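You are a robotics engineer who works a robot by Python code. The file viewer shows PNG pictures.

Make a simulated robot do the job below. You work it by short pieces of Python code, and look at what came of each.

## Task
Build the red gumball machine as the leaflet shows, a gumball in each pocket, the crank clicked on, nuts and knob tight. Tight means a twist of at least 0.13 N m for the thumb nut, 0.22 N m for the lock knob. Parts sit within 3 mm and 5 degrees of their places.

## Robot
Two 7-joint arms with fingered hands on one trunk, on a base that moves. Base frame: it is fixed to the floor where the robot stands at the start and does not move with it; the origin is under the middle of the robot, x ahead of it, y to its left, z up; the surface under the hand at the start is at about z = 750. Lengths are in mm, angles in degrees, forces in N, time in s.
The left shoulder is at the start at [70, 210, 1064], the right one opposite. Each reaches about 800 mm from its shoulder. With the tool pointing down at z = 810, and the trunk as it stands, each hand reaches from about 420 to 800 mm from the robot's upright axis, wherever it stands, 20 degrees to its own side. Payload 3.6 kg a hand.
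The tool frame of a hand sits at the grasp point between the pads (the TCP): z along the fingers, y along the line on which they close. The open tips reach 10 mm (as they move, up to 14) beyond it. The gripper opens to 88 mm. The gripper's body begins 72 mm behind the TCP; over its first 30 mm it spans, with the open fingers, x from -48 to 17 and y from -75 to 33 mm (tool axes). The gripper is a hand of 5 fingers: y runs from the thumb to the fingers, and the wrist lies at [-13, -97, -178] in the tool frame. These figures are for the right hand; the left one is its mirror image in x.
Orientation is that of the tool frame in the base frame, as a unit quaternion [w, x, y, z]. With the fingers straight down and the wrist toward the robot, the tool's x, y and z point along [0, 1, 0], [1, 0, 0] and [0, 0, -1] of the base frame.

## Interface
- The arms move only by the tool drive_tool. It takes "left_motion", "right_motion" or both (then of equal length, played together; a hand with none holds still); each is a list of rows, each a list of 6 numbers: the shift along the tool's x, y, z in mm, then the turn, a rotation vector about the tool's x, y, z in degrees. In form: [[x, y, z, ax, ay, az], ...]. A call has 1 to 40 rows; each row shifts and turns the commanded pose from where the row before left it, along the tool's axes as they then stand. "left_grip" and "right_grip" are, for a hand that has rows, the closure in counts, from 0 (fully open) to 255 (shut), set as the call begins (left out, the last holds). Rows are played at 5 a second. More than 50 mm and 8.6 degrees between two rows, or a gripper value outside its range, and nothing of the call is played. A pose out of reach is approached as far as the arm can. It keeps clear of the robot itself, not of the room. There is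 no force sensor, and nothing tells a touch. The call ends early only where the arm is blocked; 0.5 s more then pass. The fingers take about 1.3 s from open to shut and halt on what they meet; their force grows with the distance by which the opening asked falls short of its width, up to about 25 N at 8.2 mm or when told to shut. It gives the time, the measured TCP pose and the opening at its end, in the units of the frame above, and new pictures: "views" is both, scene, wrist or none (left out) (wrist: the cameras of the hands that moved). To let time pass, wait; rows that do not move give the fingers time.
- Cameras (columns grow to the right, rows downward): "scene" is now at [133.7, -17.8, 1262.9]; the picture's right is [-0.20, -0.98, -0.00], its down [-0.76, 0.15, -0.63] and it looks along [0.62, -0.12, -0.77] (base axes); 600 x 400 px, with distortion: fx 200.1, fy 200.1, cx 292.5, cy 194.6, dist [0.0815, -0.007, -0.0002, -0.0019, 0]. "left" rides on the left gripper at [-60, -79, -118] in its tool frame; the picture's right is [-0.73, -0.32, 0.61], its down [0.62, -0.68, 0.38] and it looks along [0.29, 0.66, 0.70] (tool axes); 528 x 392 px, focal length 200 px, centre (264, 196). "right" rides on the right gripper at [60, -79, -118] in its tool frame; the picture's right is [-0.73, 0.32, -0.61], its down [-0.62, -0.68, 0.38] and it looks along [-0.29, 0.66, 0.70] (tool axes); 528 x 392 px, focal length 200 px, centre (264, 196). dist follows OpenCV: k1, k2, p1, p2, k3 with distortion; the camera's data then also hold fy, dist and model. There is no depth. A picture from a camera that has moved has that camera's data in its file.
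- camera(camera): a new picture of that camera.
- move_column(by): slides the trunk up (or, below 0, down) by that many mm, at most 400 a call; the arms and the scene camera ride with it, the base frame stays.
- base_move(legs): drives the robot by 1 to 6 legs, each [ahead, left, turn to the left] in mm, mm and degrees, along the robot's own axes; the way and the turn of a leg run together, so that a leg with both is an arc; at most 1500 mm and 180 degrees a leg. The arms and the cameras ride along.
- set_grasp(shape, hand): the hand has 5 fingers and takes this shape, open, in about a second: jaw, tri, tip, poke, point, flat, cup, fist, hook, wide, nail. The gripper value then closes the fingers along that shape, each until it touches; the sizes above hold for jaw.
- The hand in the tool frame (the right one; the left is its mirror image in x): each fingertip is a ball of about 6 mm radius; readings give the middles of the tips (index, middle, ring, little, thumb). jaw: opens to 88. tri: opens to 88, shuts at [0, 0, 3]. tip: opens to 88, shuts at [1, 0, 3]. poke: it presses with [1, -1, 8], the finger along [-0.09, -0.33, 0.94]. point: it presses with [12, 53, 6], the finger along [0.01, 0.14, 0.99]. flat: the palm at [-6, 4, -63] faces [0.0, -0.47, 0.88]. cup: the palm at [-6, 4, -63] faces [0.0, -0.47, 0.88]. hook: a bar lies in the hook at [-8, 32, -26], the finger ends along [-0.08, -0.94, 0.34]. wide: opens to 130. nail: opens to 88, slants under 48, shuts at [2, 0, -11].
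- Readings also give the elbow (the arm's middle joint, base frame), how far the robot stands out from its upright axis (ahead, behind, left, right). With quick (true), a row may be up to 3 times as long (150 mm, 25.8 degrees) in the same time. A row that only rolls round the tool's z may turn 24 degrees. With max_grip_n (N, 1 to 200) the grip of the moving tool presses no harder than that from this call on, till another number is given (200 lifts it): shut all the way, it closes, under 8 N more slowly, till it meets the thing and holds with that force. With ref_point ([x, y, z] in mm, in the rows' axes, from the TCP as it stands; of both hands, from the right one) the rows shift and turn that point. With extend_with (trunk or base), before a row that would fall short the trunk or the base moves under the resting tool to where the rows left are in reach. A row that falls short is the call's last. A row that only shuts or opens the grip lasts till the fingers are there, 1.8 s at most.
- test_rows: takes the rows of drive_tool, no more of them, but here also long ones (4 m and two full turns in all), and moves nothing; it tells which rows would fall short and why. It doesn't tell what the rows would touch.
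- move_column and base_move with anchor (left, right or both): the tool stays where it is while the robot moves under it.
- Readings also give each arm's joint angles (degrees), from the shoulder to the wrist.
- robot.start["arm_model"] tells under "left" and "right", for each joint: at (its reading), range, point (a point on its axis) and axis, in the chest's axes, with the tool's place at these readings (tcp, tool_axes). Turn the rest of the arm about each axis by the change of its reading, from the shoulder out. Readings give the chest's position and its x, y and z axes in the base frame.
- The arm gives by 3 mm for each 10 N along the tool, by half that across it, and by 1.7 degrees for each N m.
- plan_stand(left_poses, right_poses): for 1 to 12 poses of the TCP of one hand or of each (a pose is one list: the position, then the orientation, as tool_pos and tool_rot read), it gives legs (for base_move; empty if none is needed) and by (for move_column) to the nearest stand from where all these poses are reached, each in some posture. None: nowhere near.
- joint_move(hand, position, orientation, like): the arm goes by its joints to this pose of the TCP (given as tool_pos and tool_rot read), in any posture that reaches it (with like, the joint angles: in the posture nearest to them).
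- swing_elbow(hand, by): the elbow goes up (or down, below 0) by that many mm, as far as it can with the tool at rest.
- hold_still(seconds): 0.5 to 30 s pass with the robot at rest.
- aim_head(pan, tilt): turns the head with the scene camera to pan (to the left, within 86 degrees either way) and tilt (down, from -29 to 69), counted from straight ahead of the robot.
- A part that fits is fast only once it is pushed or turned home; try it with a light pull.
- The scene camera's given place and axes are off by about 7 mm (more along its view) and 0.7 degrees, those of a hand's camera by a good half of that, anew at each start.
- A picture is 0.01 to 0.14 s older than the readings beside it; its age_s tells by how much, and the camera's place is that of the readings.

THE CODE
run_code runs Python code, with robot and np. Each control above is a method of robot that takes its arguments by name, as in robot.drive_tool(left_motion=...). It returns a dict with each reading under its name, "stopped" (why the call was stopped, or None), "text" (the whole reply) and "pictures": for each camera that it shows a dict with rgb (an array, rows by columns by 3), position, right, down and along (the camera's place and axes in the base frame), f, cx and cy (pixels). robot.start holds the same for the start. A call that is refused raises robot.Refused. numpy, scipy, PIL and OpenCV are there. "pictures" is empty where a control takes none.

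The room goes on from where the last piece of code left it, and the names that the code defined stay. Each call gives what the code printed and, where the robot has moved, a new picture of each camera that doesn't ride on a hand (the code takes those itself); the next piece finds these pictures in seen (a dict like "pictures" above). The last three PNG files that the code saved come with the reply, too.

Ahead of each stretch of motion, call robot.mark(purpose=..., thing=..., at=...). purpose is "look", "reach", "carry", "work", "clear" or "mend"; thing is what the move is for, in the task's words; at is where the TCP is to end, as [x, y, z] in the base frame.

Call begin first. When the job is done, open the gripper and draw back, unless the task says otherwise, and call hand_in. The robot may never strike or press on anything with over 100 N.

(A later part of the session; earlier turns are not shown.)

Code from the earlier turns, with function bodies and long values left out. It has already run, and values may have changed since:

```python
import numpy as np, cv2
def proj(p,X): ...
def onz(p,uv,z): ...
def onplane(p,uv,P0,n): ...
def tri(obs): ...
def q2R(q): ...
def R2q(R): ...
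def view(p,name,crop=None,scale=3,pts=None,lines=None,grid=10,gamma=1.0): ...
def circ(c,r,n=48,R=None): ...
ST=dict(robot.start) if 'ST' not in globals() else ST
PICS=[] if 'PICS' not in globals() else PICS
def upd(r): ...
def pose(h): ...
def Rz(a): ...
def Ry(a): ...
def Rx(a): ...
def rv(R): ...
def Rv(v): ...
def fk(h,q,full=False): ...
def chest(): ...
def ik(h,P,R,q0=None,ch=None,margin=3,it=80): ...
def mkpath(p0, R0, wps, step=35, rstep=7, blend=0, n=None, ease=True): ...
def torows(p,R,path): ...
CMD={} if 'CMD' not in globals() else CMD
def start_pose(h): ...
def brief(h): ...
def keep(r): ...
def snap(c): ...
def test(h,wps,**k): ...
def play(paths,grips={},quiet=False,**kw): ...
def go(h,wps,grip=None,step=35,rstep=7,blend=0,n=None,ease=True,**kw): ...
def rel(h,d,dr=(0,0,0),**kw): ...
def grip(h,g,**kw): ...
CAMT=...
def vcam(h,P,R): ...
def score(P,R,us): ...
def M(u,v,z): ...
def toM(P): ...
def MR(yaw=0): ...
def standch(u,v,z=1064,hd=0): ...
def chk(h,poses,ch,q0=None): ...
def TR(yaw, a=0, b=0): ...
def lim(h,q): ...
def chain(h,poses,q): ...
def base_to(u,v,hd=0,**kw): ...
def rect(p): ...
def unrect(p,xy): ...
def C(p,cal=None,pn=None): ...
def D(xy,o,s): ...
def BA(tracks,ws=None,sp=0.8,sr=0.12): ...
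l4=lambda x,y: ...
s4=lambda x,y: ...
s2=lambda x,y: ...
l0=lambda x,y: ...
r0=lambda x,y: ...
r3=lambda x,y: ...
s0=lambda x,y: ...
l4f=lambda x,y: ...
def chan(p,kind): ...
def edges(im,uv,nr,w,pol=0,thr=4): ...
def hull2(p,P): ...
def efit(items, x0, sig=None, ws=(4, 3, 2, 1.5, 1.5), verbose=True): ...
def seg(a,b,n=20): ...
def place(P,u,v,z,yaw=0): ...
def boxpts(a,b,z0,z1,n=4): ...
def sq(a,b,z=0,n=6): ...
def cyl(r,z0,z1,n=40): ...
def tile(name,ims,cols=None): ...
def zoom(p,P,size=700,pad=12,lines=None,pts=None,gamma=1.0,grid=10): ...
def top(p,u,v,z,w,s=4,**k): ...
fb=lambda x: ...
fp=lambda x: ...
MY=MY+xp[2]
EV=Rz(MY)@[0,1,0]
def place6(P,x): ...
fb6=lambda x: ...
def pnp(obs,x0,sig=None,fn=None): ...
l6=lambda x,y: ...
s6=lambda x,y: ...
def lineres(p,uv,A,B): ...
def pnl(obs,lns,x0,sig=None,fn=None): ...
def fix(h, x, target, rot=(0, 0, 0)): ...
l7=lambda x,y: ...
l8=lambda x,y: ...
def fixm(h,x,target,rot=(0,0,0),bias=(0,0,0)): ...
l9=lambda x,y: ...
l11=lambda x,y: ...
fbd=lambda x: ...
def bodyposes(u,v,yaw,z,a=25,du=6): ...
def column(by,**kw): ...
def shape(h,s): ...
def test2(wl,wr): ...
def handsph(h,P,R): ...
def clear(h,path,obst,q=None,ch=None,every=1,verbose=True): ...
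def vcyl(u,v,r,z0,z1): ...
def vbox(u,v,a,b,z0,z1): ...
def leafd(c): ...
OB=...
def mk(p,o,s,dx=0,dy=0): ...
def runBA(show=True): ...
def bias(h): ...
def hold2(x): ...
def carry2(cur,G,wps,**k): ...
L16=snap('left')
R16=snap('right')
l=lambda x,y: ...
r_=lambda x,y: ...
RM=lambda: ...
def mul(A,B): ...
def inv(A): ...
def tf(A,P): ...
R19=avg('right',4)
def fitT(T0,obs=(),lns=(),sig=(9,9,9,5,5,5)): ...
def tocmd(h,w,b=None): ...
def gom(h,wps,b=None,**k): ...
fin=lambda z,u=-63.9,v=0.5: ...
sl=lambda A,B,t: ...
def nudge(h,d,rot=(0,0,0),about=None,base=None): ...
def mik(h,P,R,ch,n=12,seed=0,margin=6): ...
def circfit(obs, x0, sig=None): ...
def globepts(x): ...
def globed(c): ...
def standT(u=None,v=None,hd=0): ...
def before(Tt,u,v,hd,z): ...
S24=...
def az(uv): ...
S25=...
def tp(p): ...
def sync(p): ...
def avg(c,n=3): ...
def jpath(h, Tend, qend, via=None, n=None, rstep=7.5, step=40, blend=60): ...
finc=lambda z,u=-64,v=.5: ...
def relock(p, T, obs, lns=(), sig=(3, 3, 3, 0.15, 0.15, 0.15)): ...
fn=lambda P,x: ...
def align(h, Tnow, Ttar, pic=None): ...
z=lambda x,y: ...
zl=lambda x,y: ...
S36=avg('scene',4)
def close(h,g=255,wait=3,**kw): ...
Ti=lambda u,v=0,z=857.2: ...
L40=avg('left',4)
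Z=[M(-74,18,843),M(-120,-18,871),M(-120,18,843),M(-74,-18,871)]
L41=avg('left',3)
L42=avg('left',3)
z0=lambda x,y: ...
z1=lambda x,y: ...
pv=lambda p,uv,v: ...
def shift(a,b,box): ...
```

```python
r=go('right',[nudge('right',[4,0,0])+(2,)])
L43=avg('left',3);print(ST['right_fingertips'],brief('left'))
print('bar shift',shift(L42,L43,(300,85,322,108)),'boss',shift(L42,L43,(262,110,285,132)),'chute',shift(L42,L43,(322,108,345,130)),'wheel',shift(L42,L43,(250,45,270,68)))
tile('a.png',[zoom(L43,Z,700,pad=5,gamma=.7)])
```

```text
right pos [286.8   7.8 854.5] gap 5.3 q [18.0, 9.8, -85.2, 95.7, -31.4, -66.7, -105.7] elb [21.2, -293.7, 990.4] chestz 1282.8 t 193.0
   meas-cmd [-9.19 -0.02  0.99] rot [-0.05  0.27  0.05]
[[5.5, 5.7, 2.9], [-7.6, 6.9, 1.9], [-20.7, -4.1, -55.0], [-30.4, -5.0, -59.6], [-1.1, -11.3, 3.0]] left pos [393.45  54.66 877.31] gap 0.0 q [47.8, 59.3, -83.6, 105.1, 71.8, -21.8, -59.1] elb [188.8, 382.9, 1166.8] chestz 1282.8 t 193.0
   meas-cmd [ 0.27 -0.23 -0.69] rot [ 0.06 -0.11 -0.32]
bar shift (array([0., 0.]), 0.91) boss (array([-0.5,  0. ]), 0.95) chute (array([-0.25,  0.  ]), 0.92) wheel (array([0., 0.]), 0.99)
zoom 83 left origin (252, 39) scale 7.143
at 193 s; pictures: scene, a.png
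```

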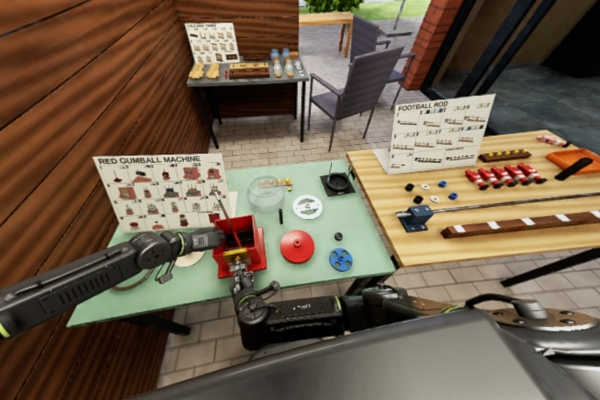

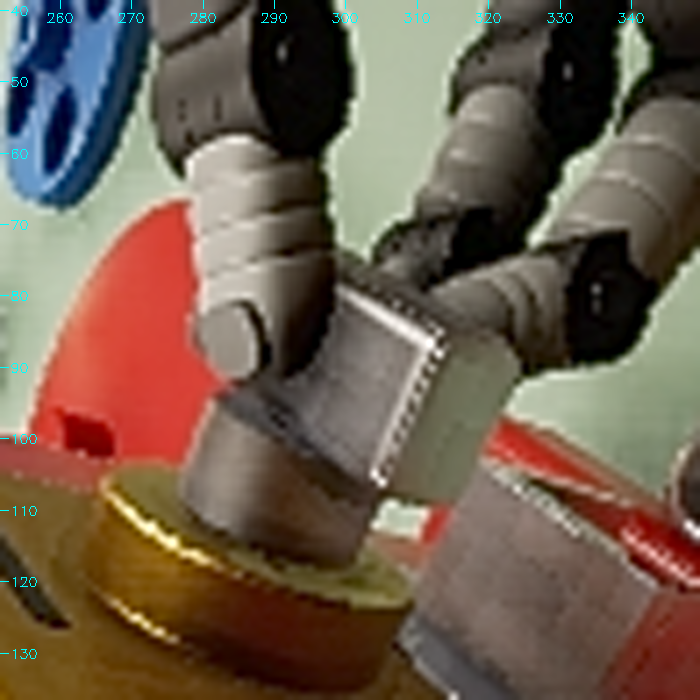

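```python
r=go('right',[nudge('right',[-12,0,0])+(3,)])
L44=avg('left',3);print(ST['right_fingertips'])
print('bar shift',shift(L43,L44,(300,85,322,108)),'boss',shift(L43,L44,(262,110,285,132)),'chute',shift(L43,L44,(322,108,345,130)),'wheel',shift(L43,L44,(250,45,270,68)))
tile('a.png',[zoom(L44,Z,700,pad=5,gamma=.7)])
```

```text
right pos [284.6   9.1 853.5] gap 5.7 q [17.4, 9.7, -85.5, 96.0, -32.4, -67.4, -105.5] elb [17.8, -289.4, 990.6] chestz 1283.5 t 194.7
   meas-cmd [ 0.41 -0.94 -0.01] rot [-0.09  0.1  -0.13]
[[5.5, 5.7, 2.9], [-7.6, 6.9, 1.9], [-20.7, -4.1, -55.0], [-30.4, -5.0, -59.6], [-0.8, -12.1, 1.3]]
bar shift (array([ 1., -2.]), 0.9) boss (array([ 0.75, -2.  ]), 0.95) chute (array([ 0.25, -0.5 ]), 0.79) wheel (array([0.  , 0.25]), 0.99)
zoom 84 left origin (252, 39) scale 7.143
at 195 s; pictures: scene, a.png
```

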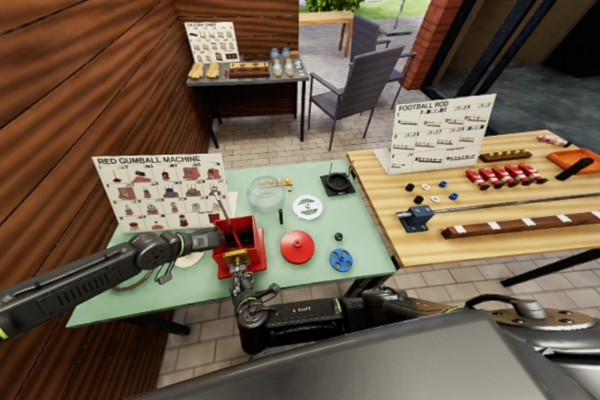

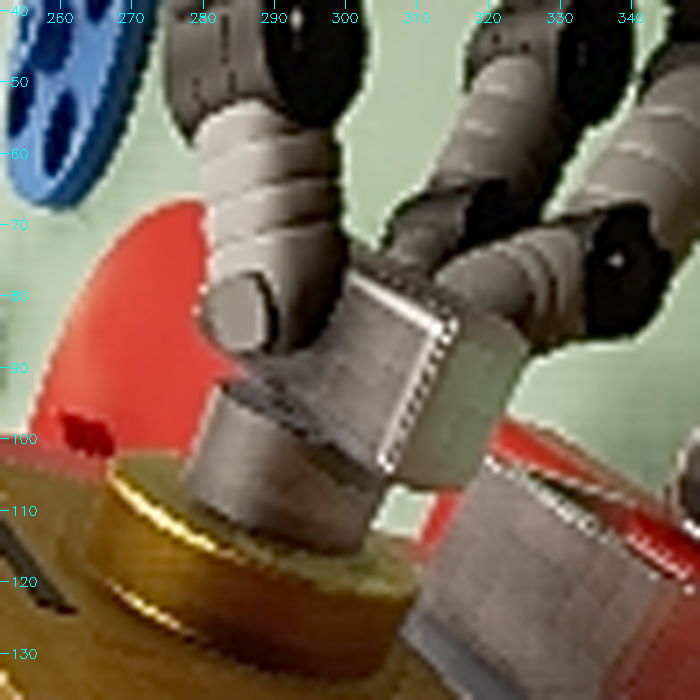

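```python
r=go('right',[nudge('right',[-1.8,0,0])+(1.5,)])
L45=avg('left',3)
print('bar shift',shift(L44,L45,(300,83,322,106)),'boss',shift(L44,L45,(262,110,285,132)),'wheel',shift(L44,L45,(250,45,270,68)))
```

```text
right pos [282.7   9.  855.1] gap 5.8 q [17.4, 9.6, -85.6, 96.1, -32.5, -67.6, -105.5] elb [15.9, -289.4, 991.2] chestz 1283.5 t 195.7
   meas-cmd [ 0.27 -1.37  1.59] rot [-0.2   0.08 -0.12]
bar shift (array([ 1. , -0.5]), 0.91) boss (array([1., 0.]), 0.96) wheel (array([0., 0.]), 0.98)
at 196 s; pictures: scene
```

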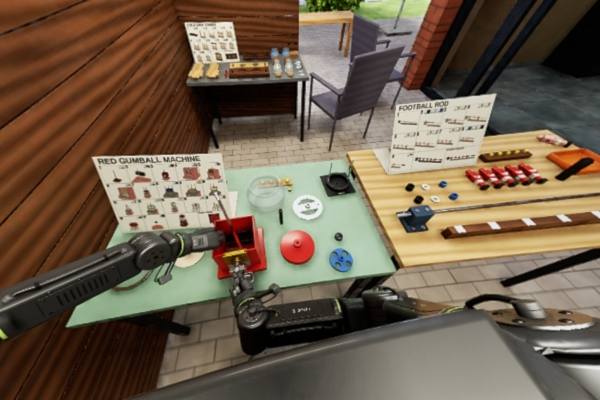

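```python
robot.mark(purpose='clear',thing='crank',at=nudge('right',[-30,-15,0])[0].tolist())
w=nudge('right',[3,0,0]);r=play({'right':[w]*2},quiet=True)
r=play({'right':[w]*4,'left':[start_pose('left')]*4},{'right':175,'left':175},quiet=True);print(ST['left_finger_gap'],ST['right_finger_gap'])
Z=[M(205,-405,752),M(345,-550,752),M(277,-430,905),M(277,-530,905),M(205,-550,752)]
tile('a.png',[zoom(p,Z,620,pad=4,gamma=.6) for p in(S36,R19,S24,S25,R16,L16)],3)
```

```text
28.3 28.2
zoom 73 scene origin (389, 164) scale 8.158
zoom 40 right origin (224, 15) scale 4.429
zoom 50 scene origin (308, 162) scale 13.478
zoom 53 scene origin (427, 176) scale 7.209
zoom 33 right origin (161, 189) scale 4.306
zoom 32 left origin (219, 175) scale 4.493
at 199 s; pictures: scene, a.png
```

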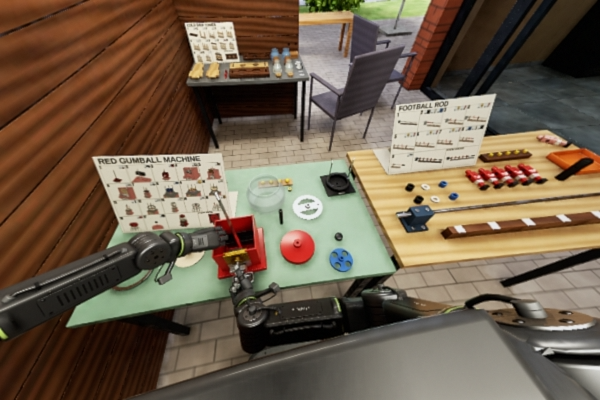

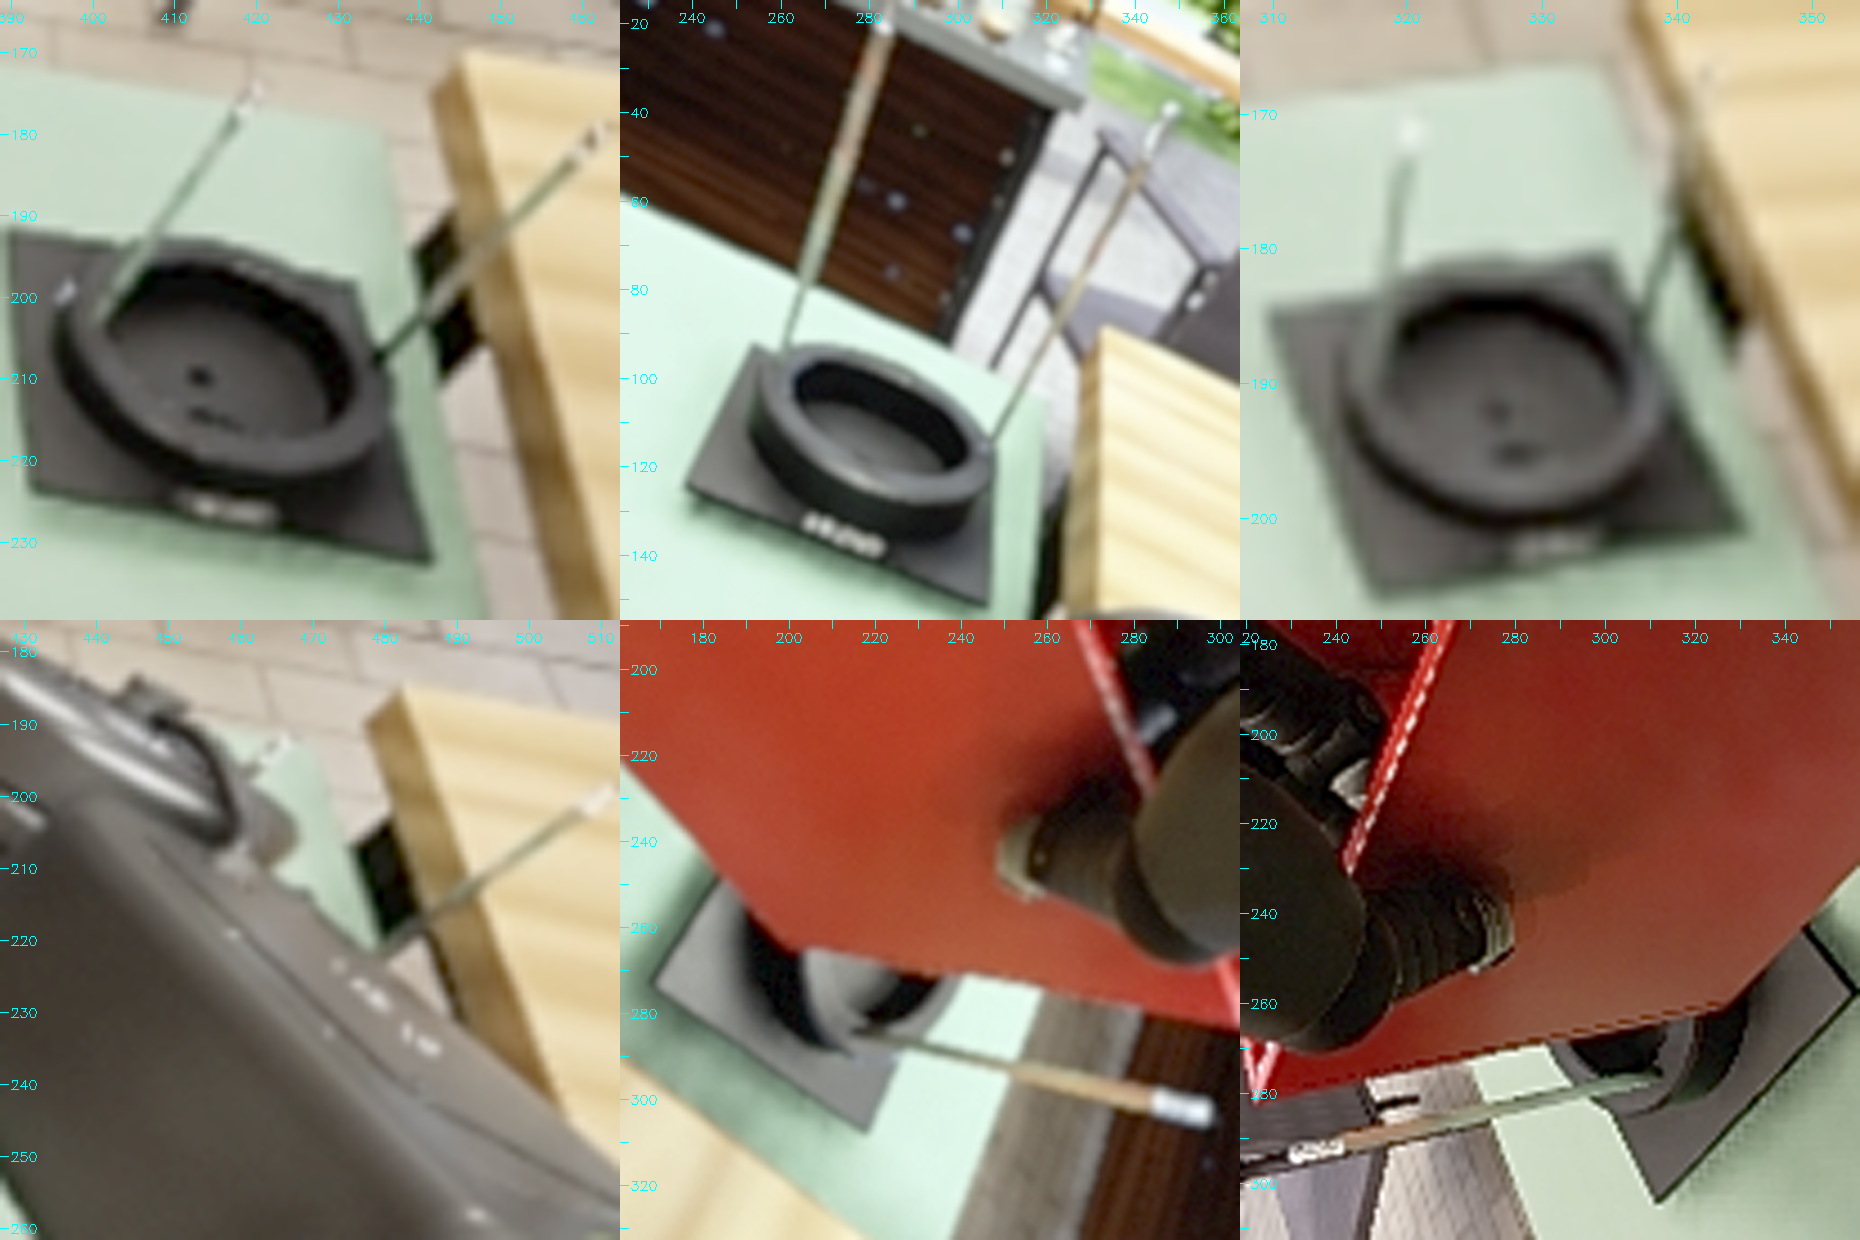

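```python
a1=mk(S36,(389,164),8.158);a2=mk(R19,(224,15),4.429,620);a3=mk(S24,(308,162),13.478,1240);a5=mk(R16,(161,189),4.306,620,620);a6=mk(L16,(219,175),4.493,1240,620)
def T3(d):
    o={}
    for n,t in d.items():
        X,e=tri([(C(PICS[i]),uv) for i,uv in t]);o[n]=toM(X);print(n,toM(X),np.round([np.linalg.norm(k) for k in e],1))
    return o
HP=T3({'fl':[a1(28,487),a2(686,484),a3(1376,592),a6(1855,987)],'fr':[a1(434,556),a2(990,603),a3(1750,530),a5(653,985)],'bl':[a1(8,228),a2(752,345),a3(1266,305),a6(1657,1200)],'br':[a1(358,280),a3(1612,254),a5(867,1132)],
'Ltop':[a1(258,88),a2(888,15),a3(1414,122),a6(1290,1155)],'Rtop':[a1(602,128),a2(1172,104),a3(1710,68),a5(1212,1112)],'Lfoot':[a1(98,325),a2(784,358),a6(1660,1076)],'Rfoot':[a1(372,368),a2(986,448),a5(852,1030)],'hole':[a1(201,376),a3(1496,412)]})
c=(HP['fl']+HP['fr']+HP['bl']+HP['br'])/4;d=(HP['fl']+HP['bl']-HP['fr']-HP['br']);print(c,np.degrees(np.arctan2(-d[0],d[1])))
tile('a.png',[top(p,c[0],c[1],HP['Lfoot'][2],160,4,gamma=.55) for p in(S36,R19,S24)])
```

```text
fl [ 194.33 -404.59  756.66] [0.9 0.4 0.3 1.9]
fr [ 193.54 -539.33  758.83] [0.4 0.4 0.4 0.4]
bl [ 330.12 -403.72  758.52] [0.3 1.3 0.2 1.7]
br [ 325.98 -538.13  761.36] [0.1 0.1 0.1]
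Ltop [ 264.06 -423.26  912.51] [0.1 6.9 0.1 6.4]
Rtop [ 260.28 -519.25  918.42] [0.4 1.2 0.  1.7]
Lfoot [ 256.77 -421.68  789.35] [0.7 0.8 1.1]
Rfoot [ 259.23 -519.47  786.3 ] [0.4 0.7 0.7]
hole [ 258.52 -469.    763.65] [0. 0.]
[ 260.99 -471.44  758.84] -1.0494179244734028
at 199 s; pictures: a.png
```

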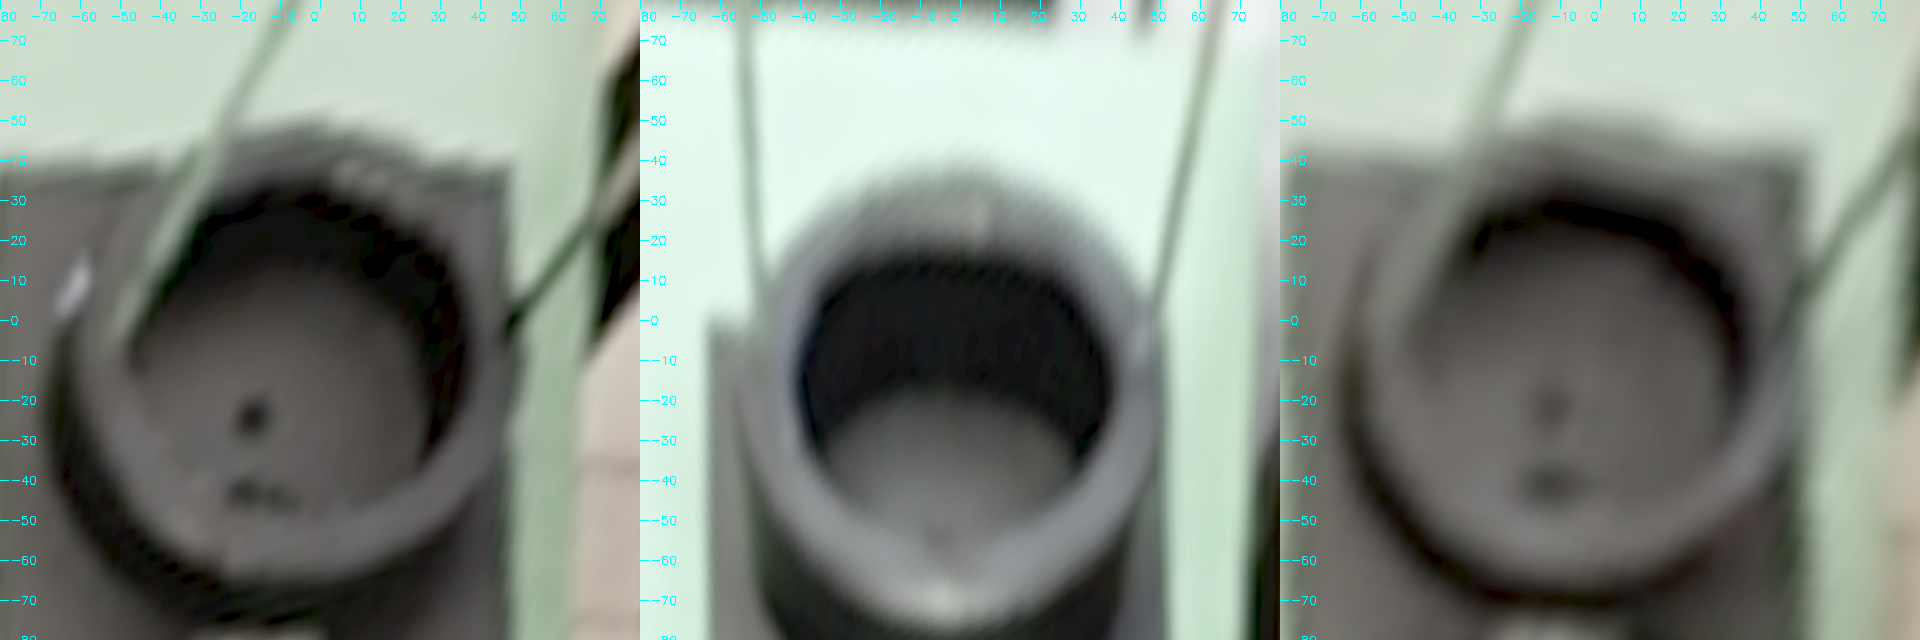

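```python
Tho=(M(260.5,-471.3,751.7),Rz(MY-.5))
Gp=(tf(Tho,[-50,0,20.5]),TR(-.5));Gho=mul(inv(Tho),Gp)
onrod=lambda z,G,yaw=0:mul((M(-.7,.5,z),Rz(MY+yaw)),G)
RLo=TR(-108,30);PLo=M(0,215,1098)-RLo@CAMT['left'][0];print(toM(PLo),proj(vcam('left',PLo,RLo),np.array([M(0,0,1108),M(-67,67,1120),M(67,67,1120),M(0,0,1060)])))
for st in [(-400,-200,-10),(-400,-160,-10),(-420,-160,-15),(-390,-150,0),(-420,-120,-20),(-380,-120,-10)]:
    s=''
    for T_,zs in((Gp,(1150,1220)),(onrod(1120,Gho),(1300,1400)),(onrod(893,Gho),(1300,1400))):
        for zz in zs:
            o=[k for k in mik('right',*T_,standch(st[0],st[1],zz,st[2]),5) if k[1][5]<0];s+=f' {o[0][0]:3.0f}' if o else '   -'
        s+=' |'
    for zz in(1180,1400):
        q,e,_=ik('left',PLo,RLo,None,standch(st[0],st[1],zz,st[2]));s+=f' L{e:.0f}/{lim("left",q).min():.0f}'
    print(st,s)
```

```text
[  81.    105.35 1026.03] [[150.22  88.74]
 [109.49 -94.17]
 [124.34 192.76]
 [207.83 102.03]]
(-400, -200, -10)    -   - |   -   - |   -   - | L0/18 L0/23
(-400, -160, -10)    -   - |   -   - |   -   - | L0/22 L0/30
(-420, -160, -15)    6   9 |   -   - |   -   - | L0/22 L0/21
(-390, -150, 0)    -   - |   6   - |   -   - | L0/19 L0/39
(-420, -120, -20)   22   - |   -   - |   -   6 | L0/27 L0/17
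(-380, -120, -10)    -   - |   6   - |   -   - | L0/23 L0/38
at 199 s; pictures: none, as the robot has not moved
```

```python
SEEDS=[[60,30,-60,80,50,-60,50],[100,10,-90,90,70,-70,70],[70,50,-90,80,110,-50,-60],[40,20,-70,90,0,-50,0],[80,0,-110,70,70,-50,110]]
def best(h,P,R,ch):
    o=[]
    for q0 in SEEDS:
        q,e,pts=ik(h,P,R,q0,ch,margin=4,it=50)
        if e<1 and q[5]<20:
            m=lim(h,q).min()
            for mg in(10,16,22):
                if mg>m:
                    q2,e2,p2=ik(h,P,R,q,ch,margin=mg,it=25)
                    if e2<1: q,pts,m=q2,p2,mg
                    else: break
            o.append((m,q,pts))
            if m>=22: break
    return max(o,key=lambda k:k[0]) if o else None
def bm(h,T_,st,zz):
    o=best(h,*T_,standch(st[0],st[1],zz,st[2]));return f'{min(o[0],22):3.0f}' if o else '  -'
for st in [(-400,-200,-10),(-400,-160,-10),(-400,-150,0),(-420,-120,-15),(-390,-110,-10),(-400,-90,-5),(-380,-130,10)]:
    print(st,' | '.join(' '.join(bm('right',T_,st,zz) for zz in zs) for T_,zs in((Gp,(1130,1200)),(onrod(1120,Gho),(1300,1400)),(onrod(893,Gho),(1200,1300,1400)))))
```

```text
(-400, -200, -10)  22  22 |   -   - |   -   -   -
(-400, -160, -10)  22  22 |   -   - |   -   -   5
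(-400, -150, 0)  22  22 |   4   4 |   4   -   6
(-420, -120, -15)  22  22 |   4   - |   -   -   6
(-390, -110, -10)  22  22 |   4   - |   -   -  10
(-400, -90, -5)  22  22 |  10   4 |   4   4  10
(-380, -130, 10)  22  22 |  10   4 |   4   5  10
at 199 s; pictures: none, as the robot has not moved
```

```python
PS={'hopH':onrod(1120,Gho),'hopL':onrod(893,Gho),'hubH':(M(0,0,1135),TR(90,-45)),'hubL':(M(0,0,925),TR(90,-45)),'y45H':(M(0,0,1135),TR(45,-35)),'y45L':(M(0,0,925),TR(45,-35))}
print('stand',list(PS))
for st in [(-440,-40,10),(-480,-40,10),(-520,-40,10),(-480,0,0),(-520,-80,15),(-450,-90,20)]:
    for zz in (1300,1395): print(st,zz,[bm('right',T_,st,zz) for T_ in PS.values()],'L',bm('left',(PLo,RLo),st,zz))
```

```text
stand ['hopH', 'hopL', 'hubH', 'hubL', 'y45H', 'y45L']
(-440, -40, 10) 1300 [' 10', '  5', '  4', ' 22', ' 10', ' 10'] L  22
(-440, -40, 10) 1395 [' 10', ' 10', ' 10', ' 22', ' 10', ' 22'] L  22
(-480, -40, 10) 1300 [' 16', ' 10', ' 12', ' 22', ' 16', ' 10'] L  22
(-480, -40, 10) 1395 [' 10', ' 11', ' 17', ' 22', ' 11', ' 22'] L  22
(-520, -40, 10) 1300 [' 16', ' 13', ' 20', ' 22', ' 16', ' 10'] L  22
(-520, -40, 10) 1395 [' 16', ' 16', ' 22', ' 22', ' 13', ' 22'] L  22
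(-480, 0, 0) 1300 [' 16', ' 11', ' 17', ' 22', ' 17', ' 10'] L  22
(-480, 0, 0) 1395 [' 16', ' 16', ' 22', ' 22', ' 14', ' 22'] L  22
(-520, -80, 15) 1300 [' 16', ' 11', ' 20', ' 22', ' 16', ' 10'] L  22
(-520, -80, 15) 1395 [' 10', ' 13', ' 22', ' 22', ' 14', ' 22'] L  22
(-450, -90, 20) 1300 [' 10', '  4', '  4', ' 22', ' 10', ' 10'] L  22
(-450, -90, 20) 1395 [' 10', ' 10', ' 10', ' 22', '  4', ' 16'] L  22
at 199 s; pictures: none, as the robot has not moved
```

```python
OB['hop']=lambda c:min(vcyl(260.5,-422.8,3,750,921)(c),vcyl(260.5,-519.8,3,750,921)(c))
p0,R0_=start_pose('right');Tb=(M(110,-465,1045),Gp[1])
w1=(p0-R0_[:,2]*22,R0_);pa=mkpath(p0,R0_,[w1],12,ease=False)
save_cmd=CMD['right'];CMD['right']=w1
qe,e,_=ik('right',*Tb,[50,50,-60,80,50,-60,50]);print(qe,e)
pb=jpath('right',Tb,qe,via=[M(-120,-130,920),M(-10,-330,985)],blend=70,step=42);CMD['right']=save_cmd
prr=pa+pb;clear('right',prr,OB)
pl_,Rl=start_pose('left');pl2=mkpath(pl_,Rl,[(pl_+[0,0,55],Rl),(M(20,115,950),TR(-100,30))],18,5,20)
t=test('right',prr);print(t[:200])
if t.startswith('every'):
    robot.mark(purpose='reach',thing='hopper',at=Gp[0].tolist())
    r=play({'right':prr,'left':pl2},{'right':150})
    S46=avg('scene',3);L46=avg('left',3)
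    tile('a.png',[zoom(p,place(boxpts(90,90,780,900),-80,0,0),700,gamma=.7) for p in(S46,L46)])
```

```text
[ 57.44  62.31 -56.94  92.84  58.09 -61.27  30.28] 0.07469474925350457
right rows 31 ikerr 52.6 {'rod': (101, 0, 'hand0'), 'leaf': (239, 0, 'hand0'), 'globe': (205, 15, 'hand1'), 'hop': (161, 30, 'hand1'), 'sleeve': (136, 14, 'hand1'), 'body': (39, 0, 'hand0'), 'lid': (99, 9, 'hand0'), 'wall': (514, 0, 'hand2'), 'table': (57, 0, 'hand1')} q [105 -18 121  93 -62 -56 -89]
right hand would fall short: row 13, 14, 15, 16, 17, 18, 19, 20, 21, 22, 23, 24, 25, 26, 27, 28, 29, 30, 31 (row 13: the arm would meet the robot's body; short by 13.0 mm and 5.0 degrees; another post
at 199 s; pictures: scene
```

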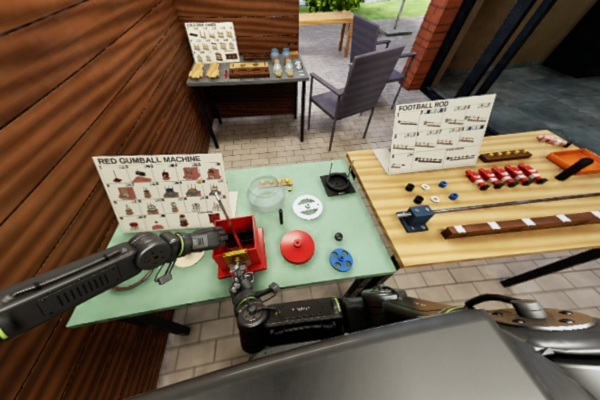

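```python
Rm=TR(70,-20)
prr=mkpath(p0,R0_,[w1+(12,),(M(-110,-150,925),sl(R0_,Rm,.3)),(M(40,-340,1000),Rm),Tb],42,8,45);clear('right',prr,OB)
t=test('right',prr);print(t[:200])
if t.startswith('every'):
    robot.mark(purpose='reach',thing='hopper',at=Gp[0].tolist())
    r=play({'right':prr,'left':pl2},{'right':150})
    S46=avg('scene',3);L46=avg('left',3)
    tile('a.png',[zoom(p,place(boxpts(90,90,780,900),-80,0,0),700,gamma=.7) for p in(S46,L46)])
```

```text
right rows 30 ikerr 0.3 {'rod': (94, 0, 'hand0'), 'leaf': (232, 0, 'hand0'), 'globe': (197, 15, 'hand1'), 'hop': (161, 29, 'hand1'), 'sleeve': (136, 13, 'hand1'), 'body': (32, 0, 'hand0'), 'lid': (98, 6, 'hand0'), 'wall': (512, 0, 'hand2'), 'table': (57, 0, 'hand1')} q [ 36  46 -19  93  43 -78  16]
every row is in reach
right fingertips at the last pose, as now bent (base frame): [[432.0, -484.0, 1043.0], [429.0, -498.0, 1043.0], [401.0, -507.0, 1093.0], [399.0, -515.0, 1098.0], [392.0, -483.0, 
right pos [ 410.4 -487.2 1044.4] gap 36.4 q [41.5, 54.2, -31.6, 94.1, 49.9, -71.7, 23.2] elb [26.0, -512.1, 1156.1] chestz 1282.9 t 205.8
   meas-cmd [-0.99 -0.39 -0.6 ] rot [ 0.16 -0.02 -0.05]
left pos [430.  101.2 950.2] gap 28.3 q [53.5, 65.6, -75.4, 101.5, 107.4, -38.3, -95.3] elb [181.1, 402.5, 1196.9] chestz 1282.9 t 205.8
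   meas-cmd [-0.12  1.37  0.2 ] rot [0.07 0.19 0.03]
zoom 86 scene origin (201, 228) scale 10.0
zoom 87 left origin (249, 7) scale 3.977
at 206 s; pictures: scene, a.png
```

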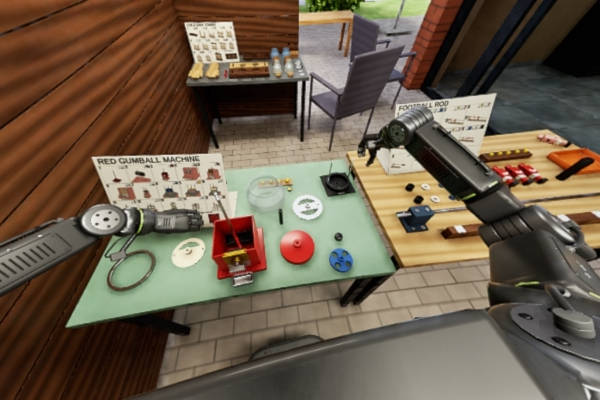

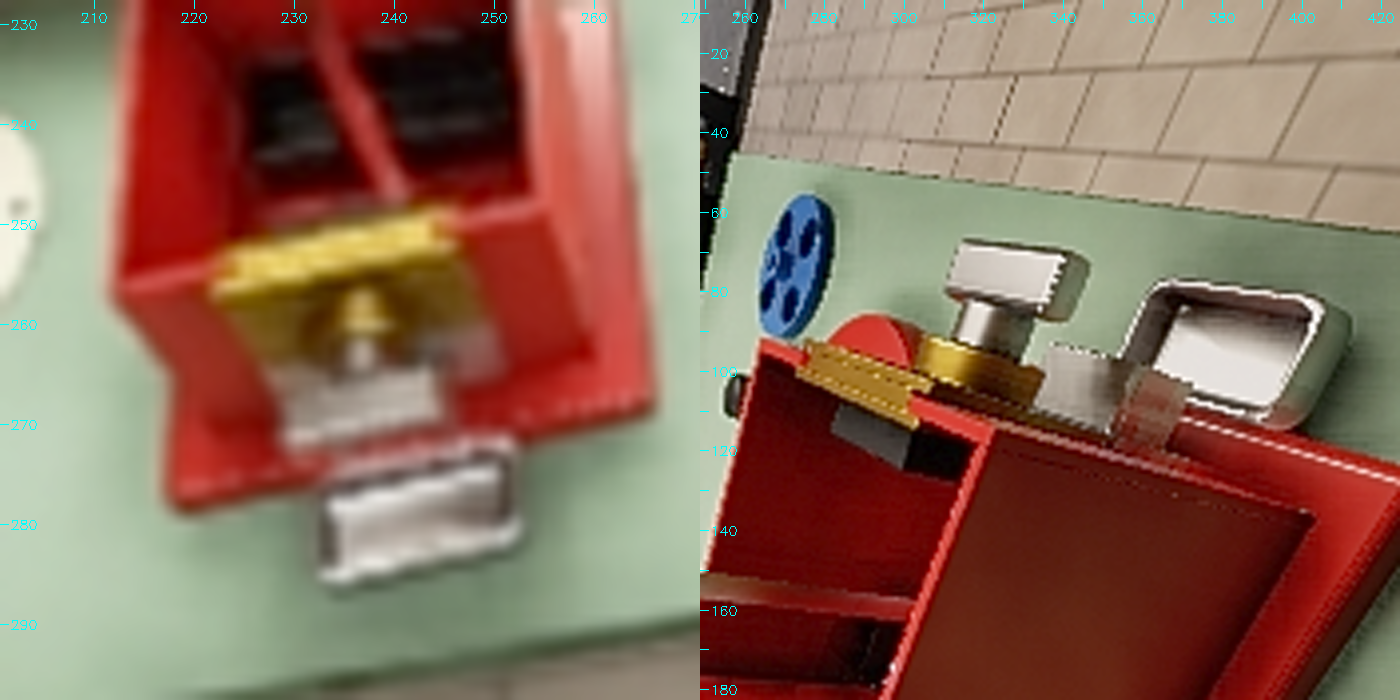

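```python
column(-195,anchor='left')
PRE=(Gp[0]+[0,0,42],Gp[1])
prr=mkpath(*start_pose('right'),[(M(190,-470,840),Gp[1]),PRE],28,7,25);clear('right',prr+[Gp],OB)
t=test('right',prr+[Gp]);print(t[:200])
if t.startswith('every'):
    r=play({'right':prr})
    R47=avg('right',5)
    ln=[tf(Tho,circ([0,0,29.3],56)),tf(Tho,circ([0,0,29.3],44)),tf(Tho,sq(134,134,8)),tf(Tho,circ([0,0,8],5))]
    tile('a.png',[zoom(R47,np.concatenate(ln),900,pad=10,lines=ln,gamma=.55),zoom(R47,np.concatenate(ln),900,pad=10,gamma=.45)])
```

```text
chest [-98.9, -30.9, 1087.9] None
right rows 7 ikerr 0.1 {'rod': (383, 0, 'hand12'), 'leaf': (417, 6, 'hand12'), 'globe': (211, 6, 'hand12'), 'hop': (8, 6, 'hand2'), 'sleeve': (230, 6, 'hand12'), 'body': (328, 0, 'hand12'), 'lid': (193, 6, 'hand12'), 'wall': (802, 0, 'upper'), 'table': (10, 6, 'hand3')} q [ 54  34 -38  52  46 -56   4]
every row is in reach
right fingertips at the last pose, as now bent (base frame): [[533.0, -510.0, 769.0], [530.0, -524.0, 769.0], [498.0, -532.0, 819.0], [496.0, -540.0, 824.0], [484.0, -507.0, 770.
right pos [ 508.  -512.3  813.3] gap 36.4 q [56.1, 36.5, -36.6, 58.3, 46.2, -62.5, 6.6] elb [120.9, -456.8, 963.6] chestz 1087.9 t 211.0
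   meas-cmd [-1.08 -1.16 -0.9 ] rot [-0.15  0.18  0.19]
zoom 88 right origin (135, 126) scale 4.945
zoom 88 right origin (135, 126) scale 4.945
at 211 s; pictures: scene, a.png
```

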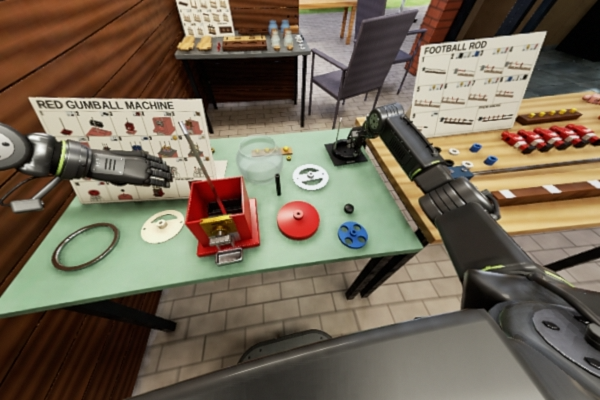

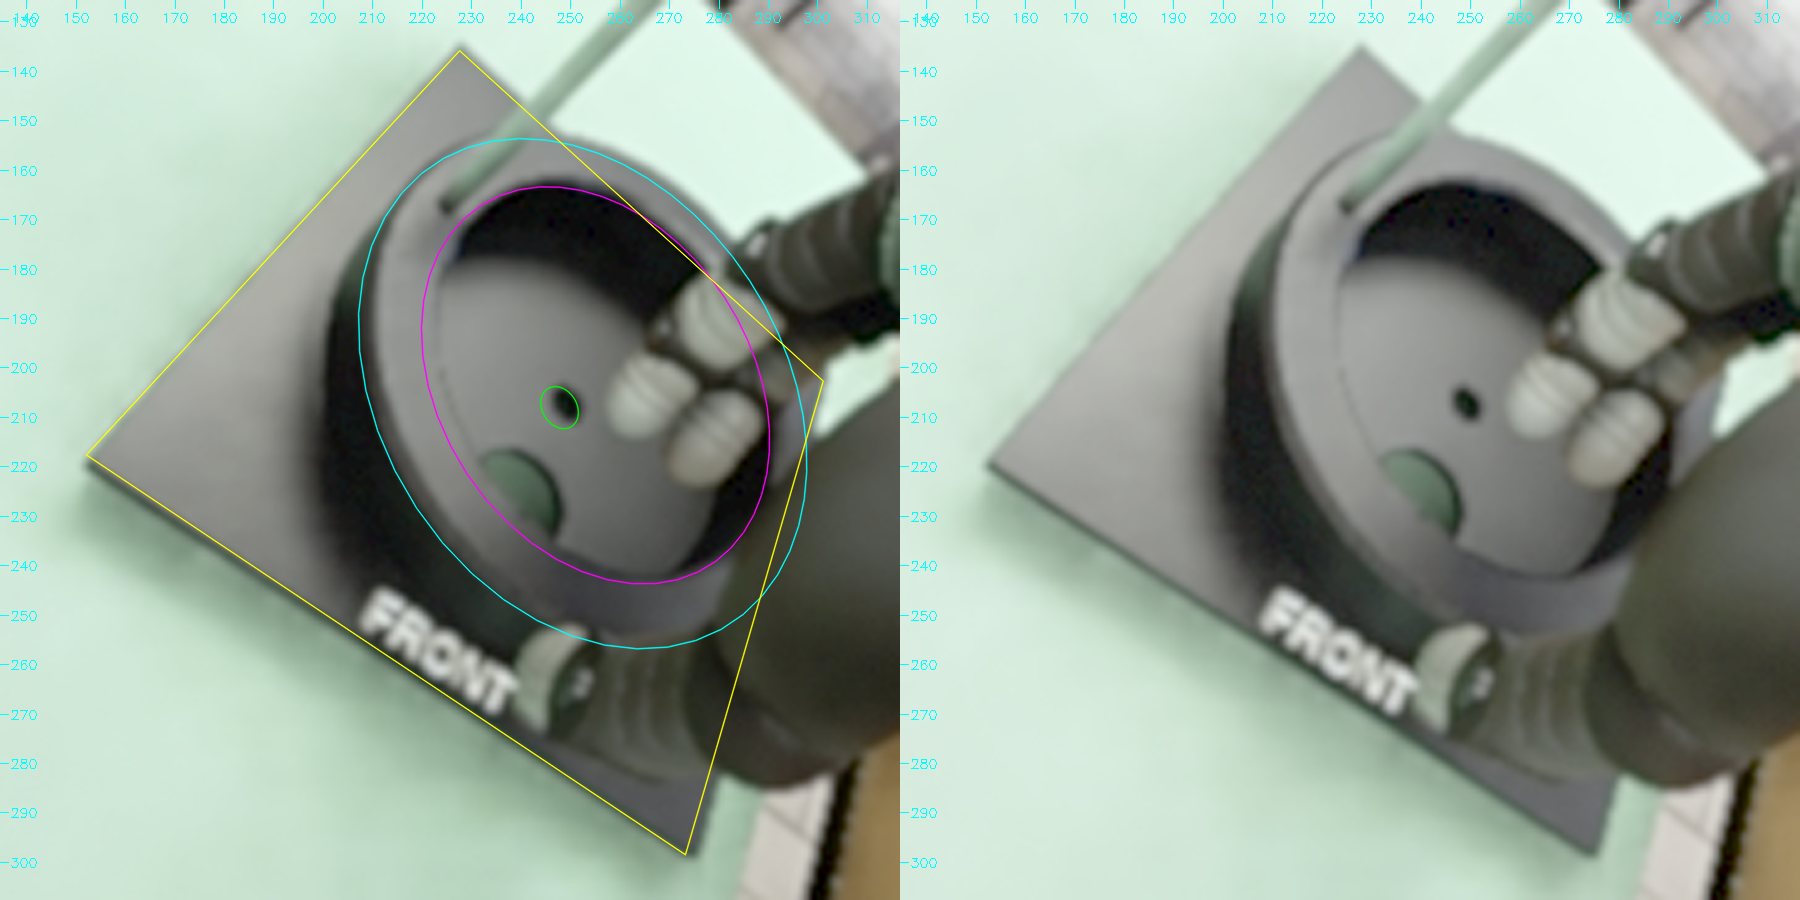

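```python
z=lambda x,y:D((x-900,y),(135,126),4.945)
fnh=lambda P,x:tf((Tho[0]+Rz(MY)@[x[0],x[1],0],Tho[1]@Rz(x[2])),np.array(P)*[x[3],x[3],1])
xh=pnl([(R47,z(1362,44),(1,1,8)),(R47,z(984,464),(-1,1,8)),(R47,z(1595,855),(-1,-1,8)),(R47,z(1466,404),(0,0,8))],[],[0,0,0,67],[9,9,9,9],fnh)
Tho=(Tho[0]+Rz(MY)@[xh[0],xh[1],0],Tho[1]@Rz(xh[2]));HW=xh[3]
loc=lambda T,P:tf(inv(T),P)
print('rod foot',loc(Tho,onplane(C(R47),z(1347,205),Tho[0],Tho[1][:,0])))
ho=loc(Tho,onz(C(R47),np.array([z(1453,395),z(1479,413),z(1472,391),z(1460,417),z(1462,387),z(1472,421)]),759.7));print(ho)
xc=efit([(R47,lambda x:tf(Tho,circ([0,0,x[0]],x[1],120)[100:121]),'line','gray',0),(R47,lambda x:tf(Tho,circ([0,0,x[0]],x[1],120)[:22]),'line','gray',0),(R47,lambda x:tf(Tho,circ([0,0,x[0]],x[2],120)[35:62]),'line','gray',0),(R47,lambda x:tf(Tho,circ([0,0,x[0]],x[1],120)[62:80]),'line','gray',0)],[31,42.5,54.5],ws=(2,1.5,1.5))
Gp=(tf(Tho,[-(xc[1]+xc[2])/2,0,21]),Rz(xh[2])@Gp[1])
r=gom('right',[Gp],step=12)
close('right')
R48=avg('right',4);Gho=mul(inv(Tho),tp(R48))
ln=[circ([0,0,xc[0]],xc[2]),sq(2*HW,2*HW,8),circ([0,0,8],5)]
tile('a.png',[zoom(R48,tf(Tho,np.concatenate(ln)),800,pad=10,lines=[tf(Tho,k) for k in ln],gamma=.55)])
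```

```text
pnl [ 1.16 -0.96  0.74 68.16] sd [0.34 0.28 0.19 0.25] 
 res [-0.75  0.08  0.37 -0.6   0.39  0.37 -0.31  0.37]
rod foot [ 0.   49.11 34.53]
[[ 0.39  3.59  8.  ]
 [ 0.97 -3.9   8.  ]
 [ 4.66 -0.02  8.  ]
 [-3.22 -0.25  8.  ]
 [ 3.76  2.56  8.  ]
 [-2.03 -3.23  8.  ]]
fit [31.06 43.   54.73] sd [0.43 0.3  0.34] n,med [(11, 0.28), (11, 0.22), (24, 0.23), (15, 0.26)]
right pos [ 511.7 -513.5  772.5] gap 36.4 q [54.5, 33.8, -36.6, 51.6, 46.5, -56.6, 2.9] elb [124.4, -446.3, 952.8] chestz 1087.9 t 212.6
   meas-cmd [-0.81 -1.76 -0.35] rot [-0.12  0.27  0.01]
right pos [ 511.9 -513.2  772.2] gap 7.6 q [54.5, 33.8, -36.5, 51.6, 46.7, -56.5, 2.8] elb [124.4, -446.3, 952.8] chestz 1087.9 t 215.4
   meas-cmd [-0.61 -1.46 -0.65] rot [0.05 0.26 0.01]
[[3.1, 8.1, 3.2], [-6.4, 8.9, 3.5], [-21.5, -5.0, -53.5], [-30.8, -5.6, -57.6], [-1.4, -11.8, 1.7]]
zoom 89 right origin (141, 105) scale 3.846
at 215 s; pictures: scene, a.png
```

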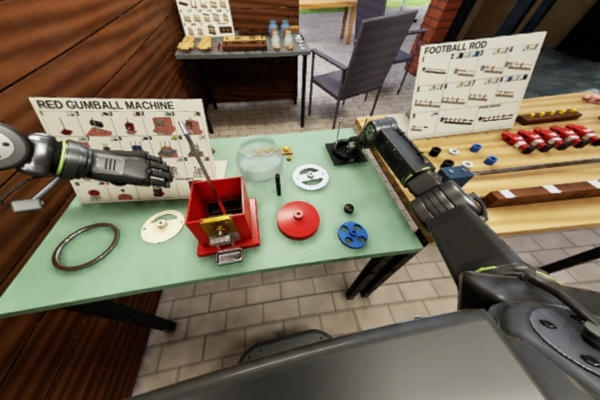

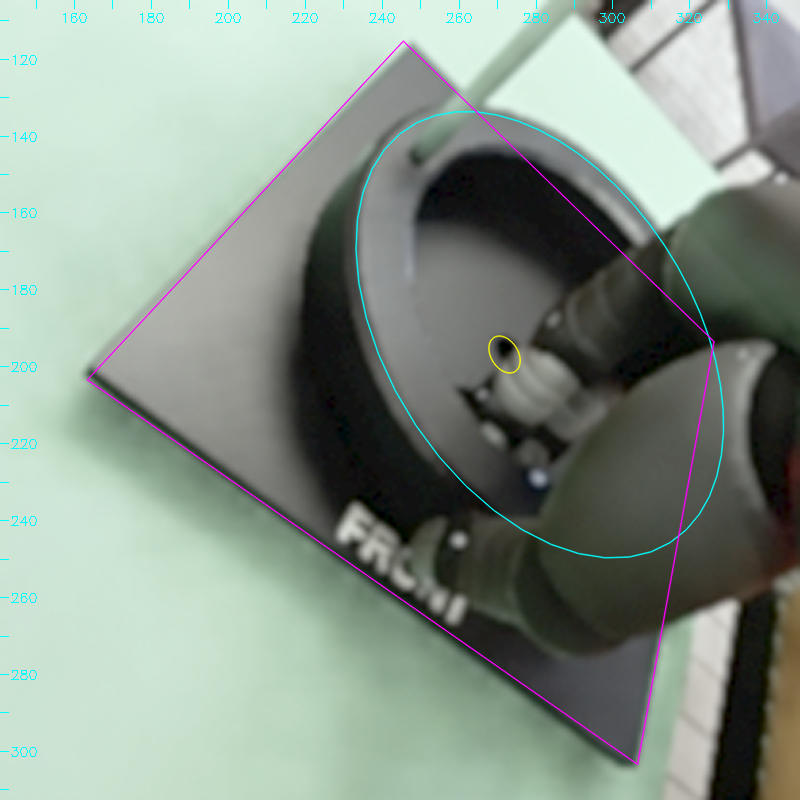

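```python
robot.mark(purpose='carry',thing='hopper',at=onrod(893,Gho)[0].tolist())
r=go('right',[nudge('right',[0,0,30])],step=8)
R49=avg('right',4);print(ST['right_fingertips']);Tn=mul(tp(R49),inv(Gho))
tile('a.png',[zoom(R49,tf(Tn,np.concatenate(ln)),800,pad=10,lines=[tf(Tn,k) for k in ln],gamma=.55)])
```

```text
right pos [ 511.5 -512.9  802.7] gap 5.7 q [56.0, 35.1, -36.1, 55.2, 46.5, -60.7, 4.4] elb [126.6, -450.6, 961.9] chestz 1087.9 t 217.0
   meas-cmd [-1.01 -1.16 -0.15] rot [0.05 0.26 0.01]
[[9.0, 8.4, 4.5], [-6.3, 10.0, 3.6], [-21.2, -3.8, -55.1], [-30.5, -5.1, -59.4], [-0.4, -10.7, 2.1]]
zoom 90 right origin (141, 105) scale 3.846
at 217 s; pictures: scene, a.png
```

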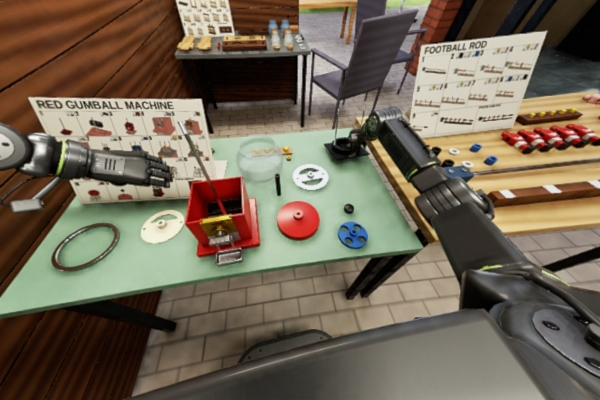

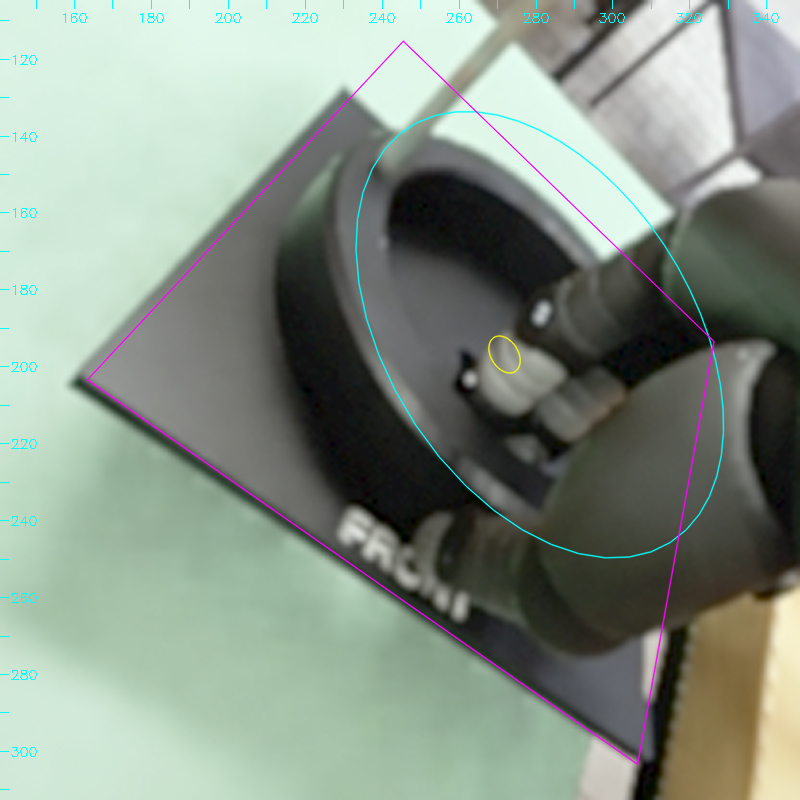

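```python
z=lambda x,y:D((x,y),(141,105),3.846)
Tx=fitT(Tn,[(R49,z(343,87),(HW,HW,8)),(R49,z(70,378),(-HW,HW,8)),(R49,z(655,760),(-HW,-HW,8)),(R49,z(385,170),(0,49,31))],sig=(30,30,30,30,30,30))
print(toM(tf(Tx,[[60,60,0],[60,-60,0],[-60,0,0],[68,0,4]])))
print(loc(tp(R49),tf(Tx,[[-54.7,0,8],[-54.7,0,31],[-43,0,31],[-43,0,8]])))
```

```text
pnl [-5.52  3.4  -6.04  0.43 11.64  1.72] sd [0.46 0.28 0.42 0.46 0.42 0.23] 
 res [ 0.3  -1.39  1.06 -0.75  0.41  0.73 -2.1   1.3 ]
[[ 313.28 -407.77  761.99]
 [ 316.98 -527.7   760.68]
 [ 197.68 -471.62  785.61]
 [ 323.77 -467.49  763.63]]
[[  1.    -8.51   8.97]
 [  0.95  -3.91 -13.56]
 [  1.3    7.55 -11.22]
 [  1.35   2.95  11.31]]
at 217 s; pictures: none, as the robot has not moved
```

```python
w=align('right',Tx,(Tx[0]+[0,0,14],Rz(MY)),R49)
r=go('right',[w],step=8,rstep=3.5)
R50=avg('right',3)
r=upd(robot.hold_still(seconds=1.5));R51=avg('right',3);print(ST['right_fingertips'],ST['right_finger_gap'])
for a_,b_ in((R49,R50),(R50,R51)): print(shift(a_,b_,(212,150,255,200)),shift(a_,b_,(225,235,250,262)))
tile('a.png',[view(R51,None,(141,105,349,313),3.846,gamma=.55)])
```

```text
right pos [ 508.9 -510.7  806.9] gap 6.6 q [46.3, 40.1, -33.2, 69.6, 39.9, -51.5, 14.5] elb [80.5, -469.7, 938.3] chestz 1087.9 t 218.6
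   meas-cmd [ 0.44 -1.37 -0.64] rot [0.07 0.4  0.04]
[[4.3, 9.8, 3.8], [-9.1, 8.8, 3.2], [-21.2, -3.8, -55.1], [-30.5, -5.1, -59.4], [3.3, -10.4, 2.3]] 7.1
(array([6., 6.]), 0.45) (array([5., 6.]), 0.42)
(array([-3.5 , -2.25]), 0.97) (array([3.  , 4.25]), 0.87)
at 220 s; pictures: scene, a.png
```

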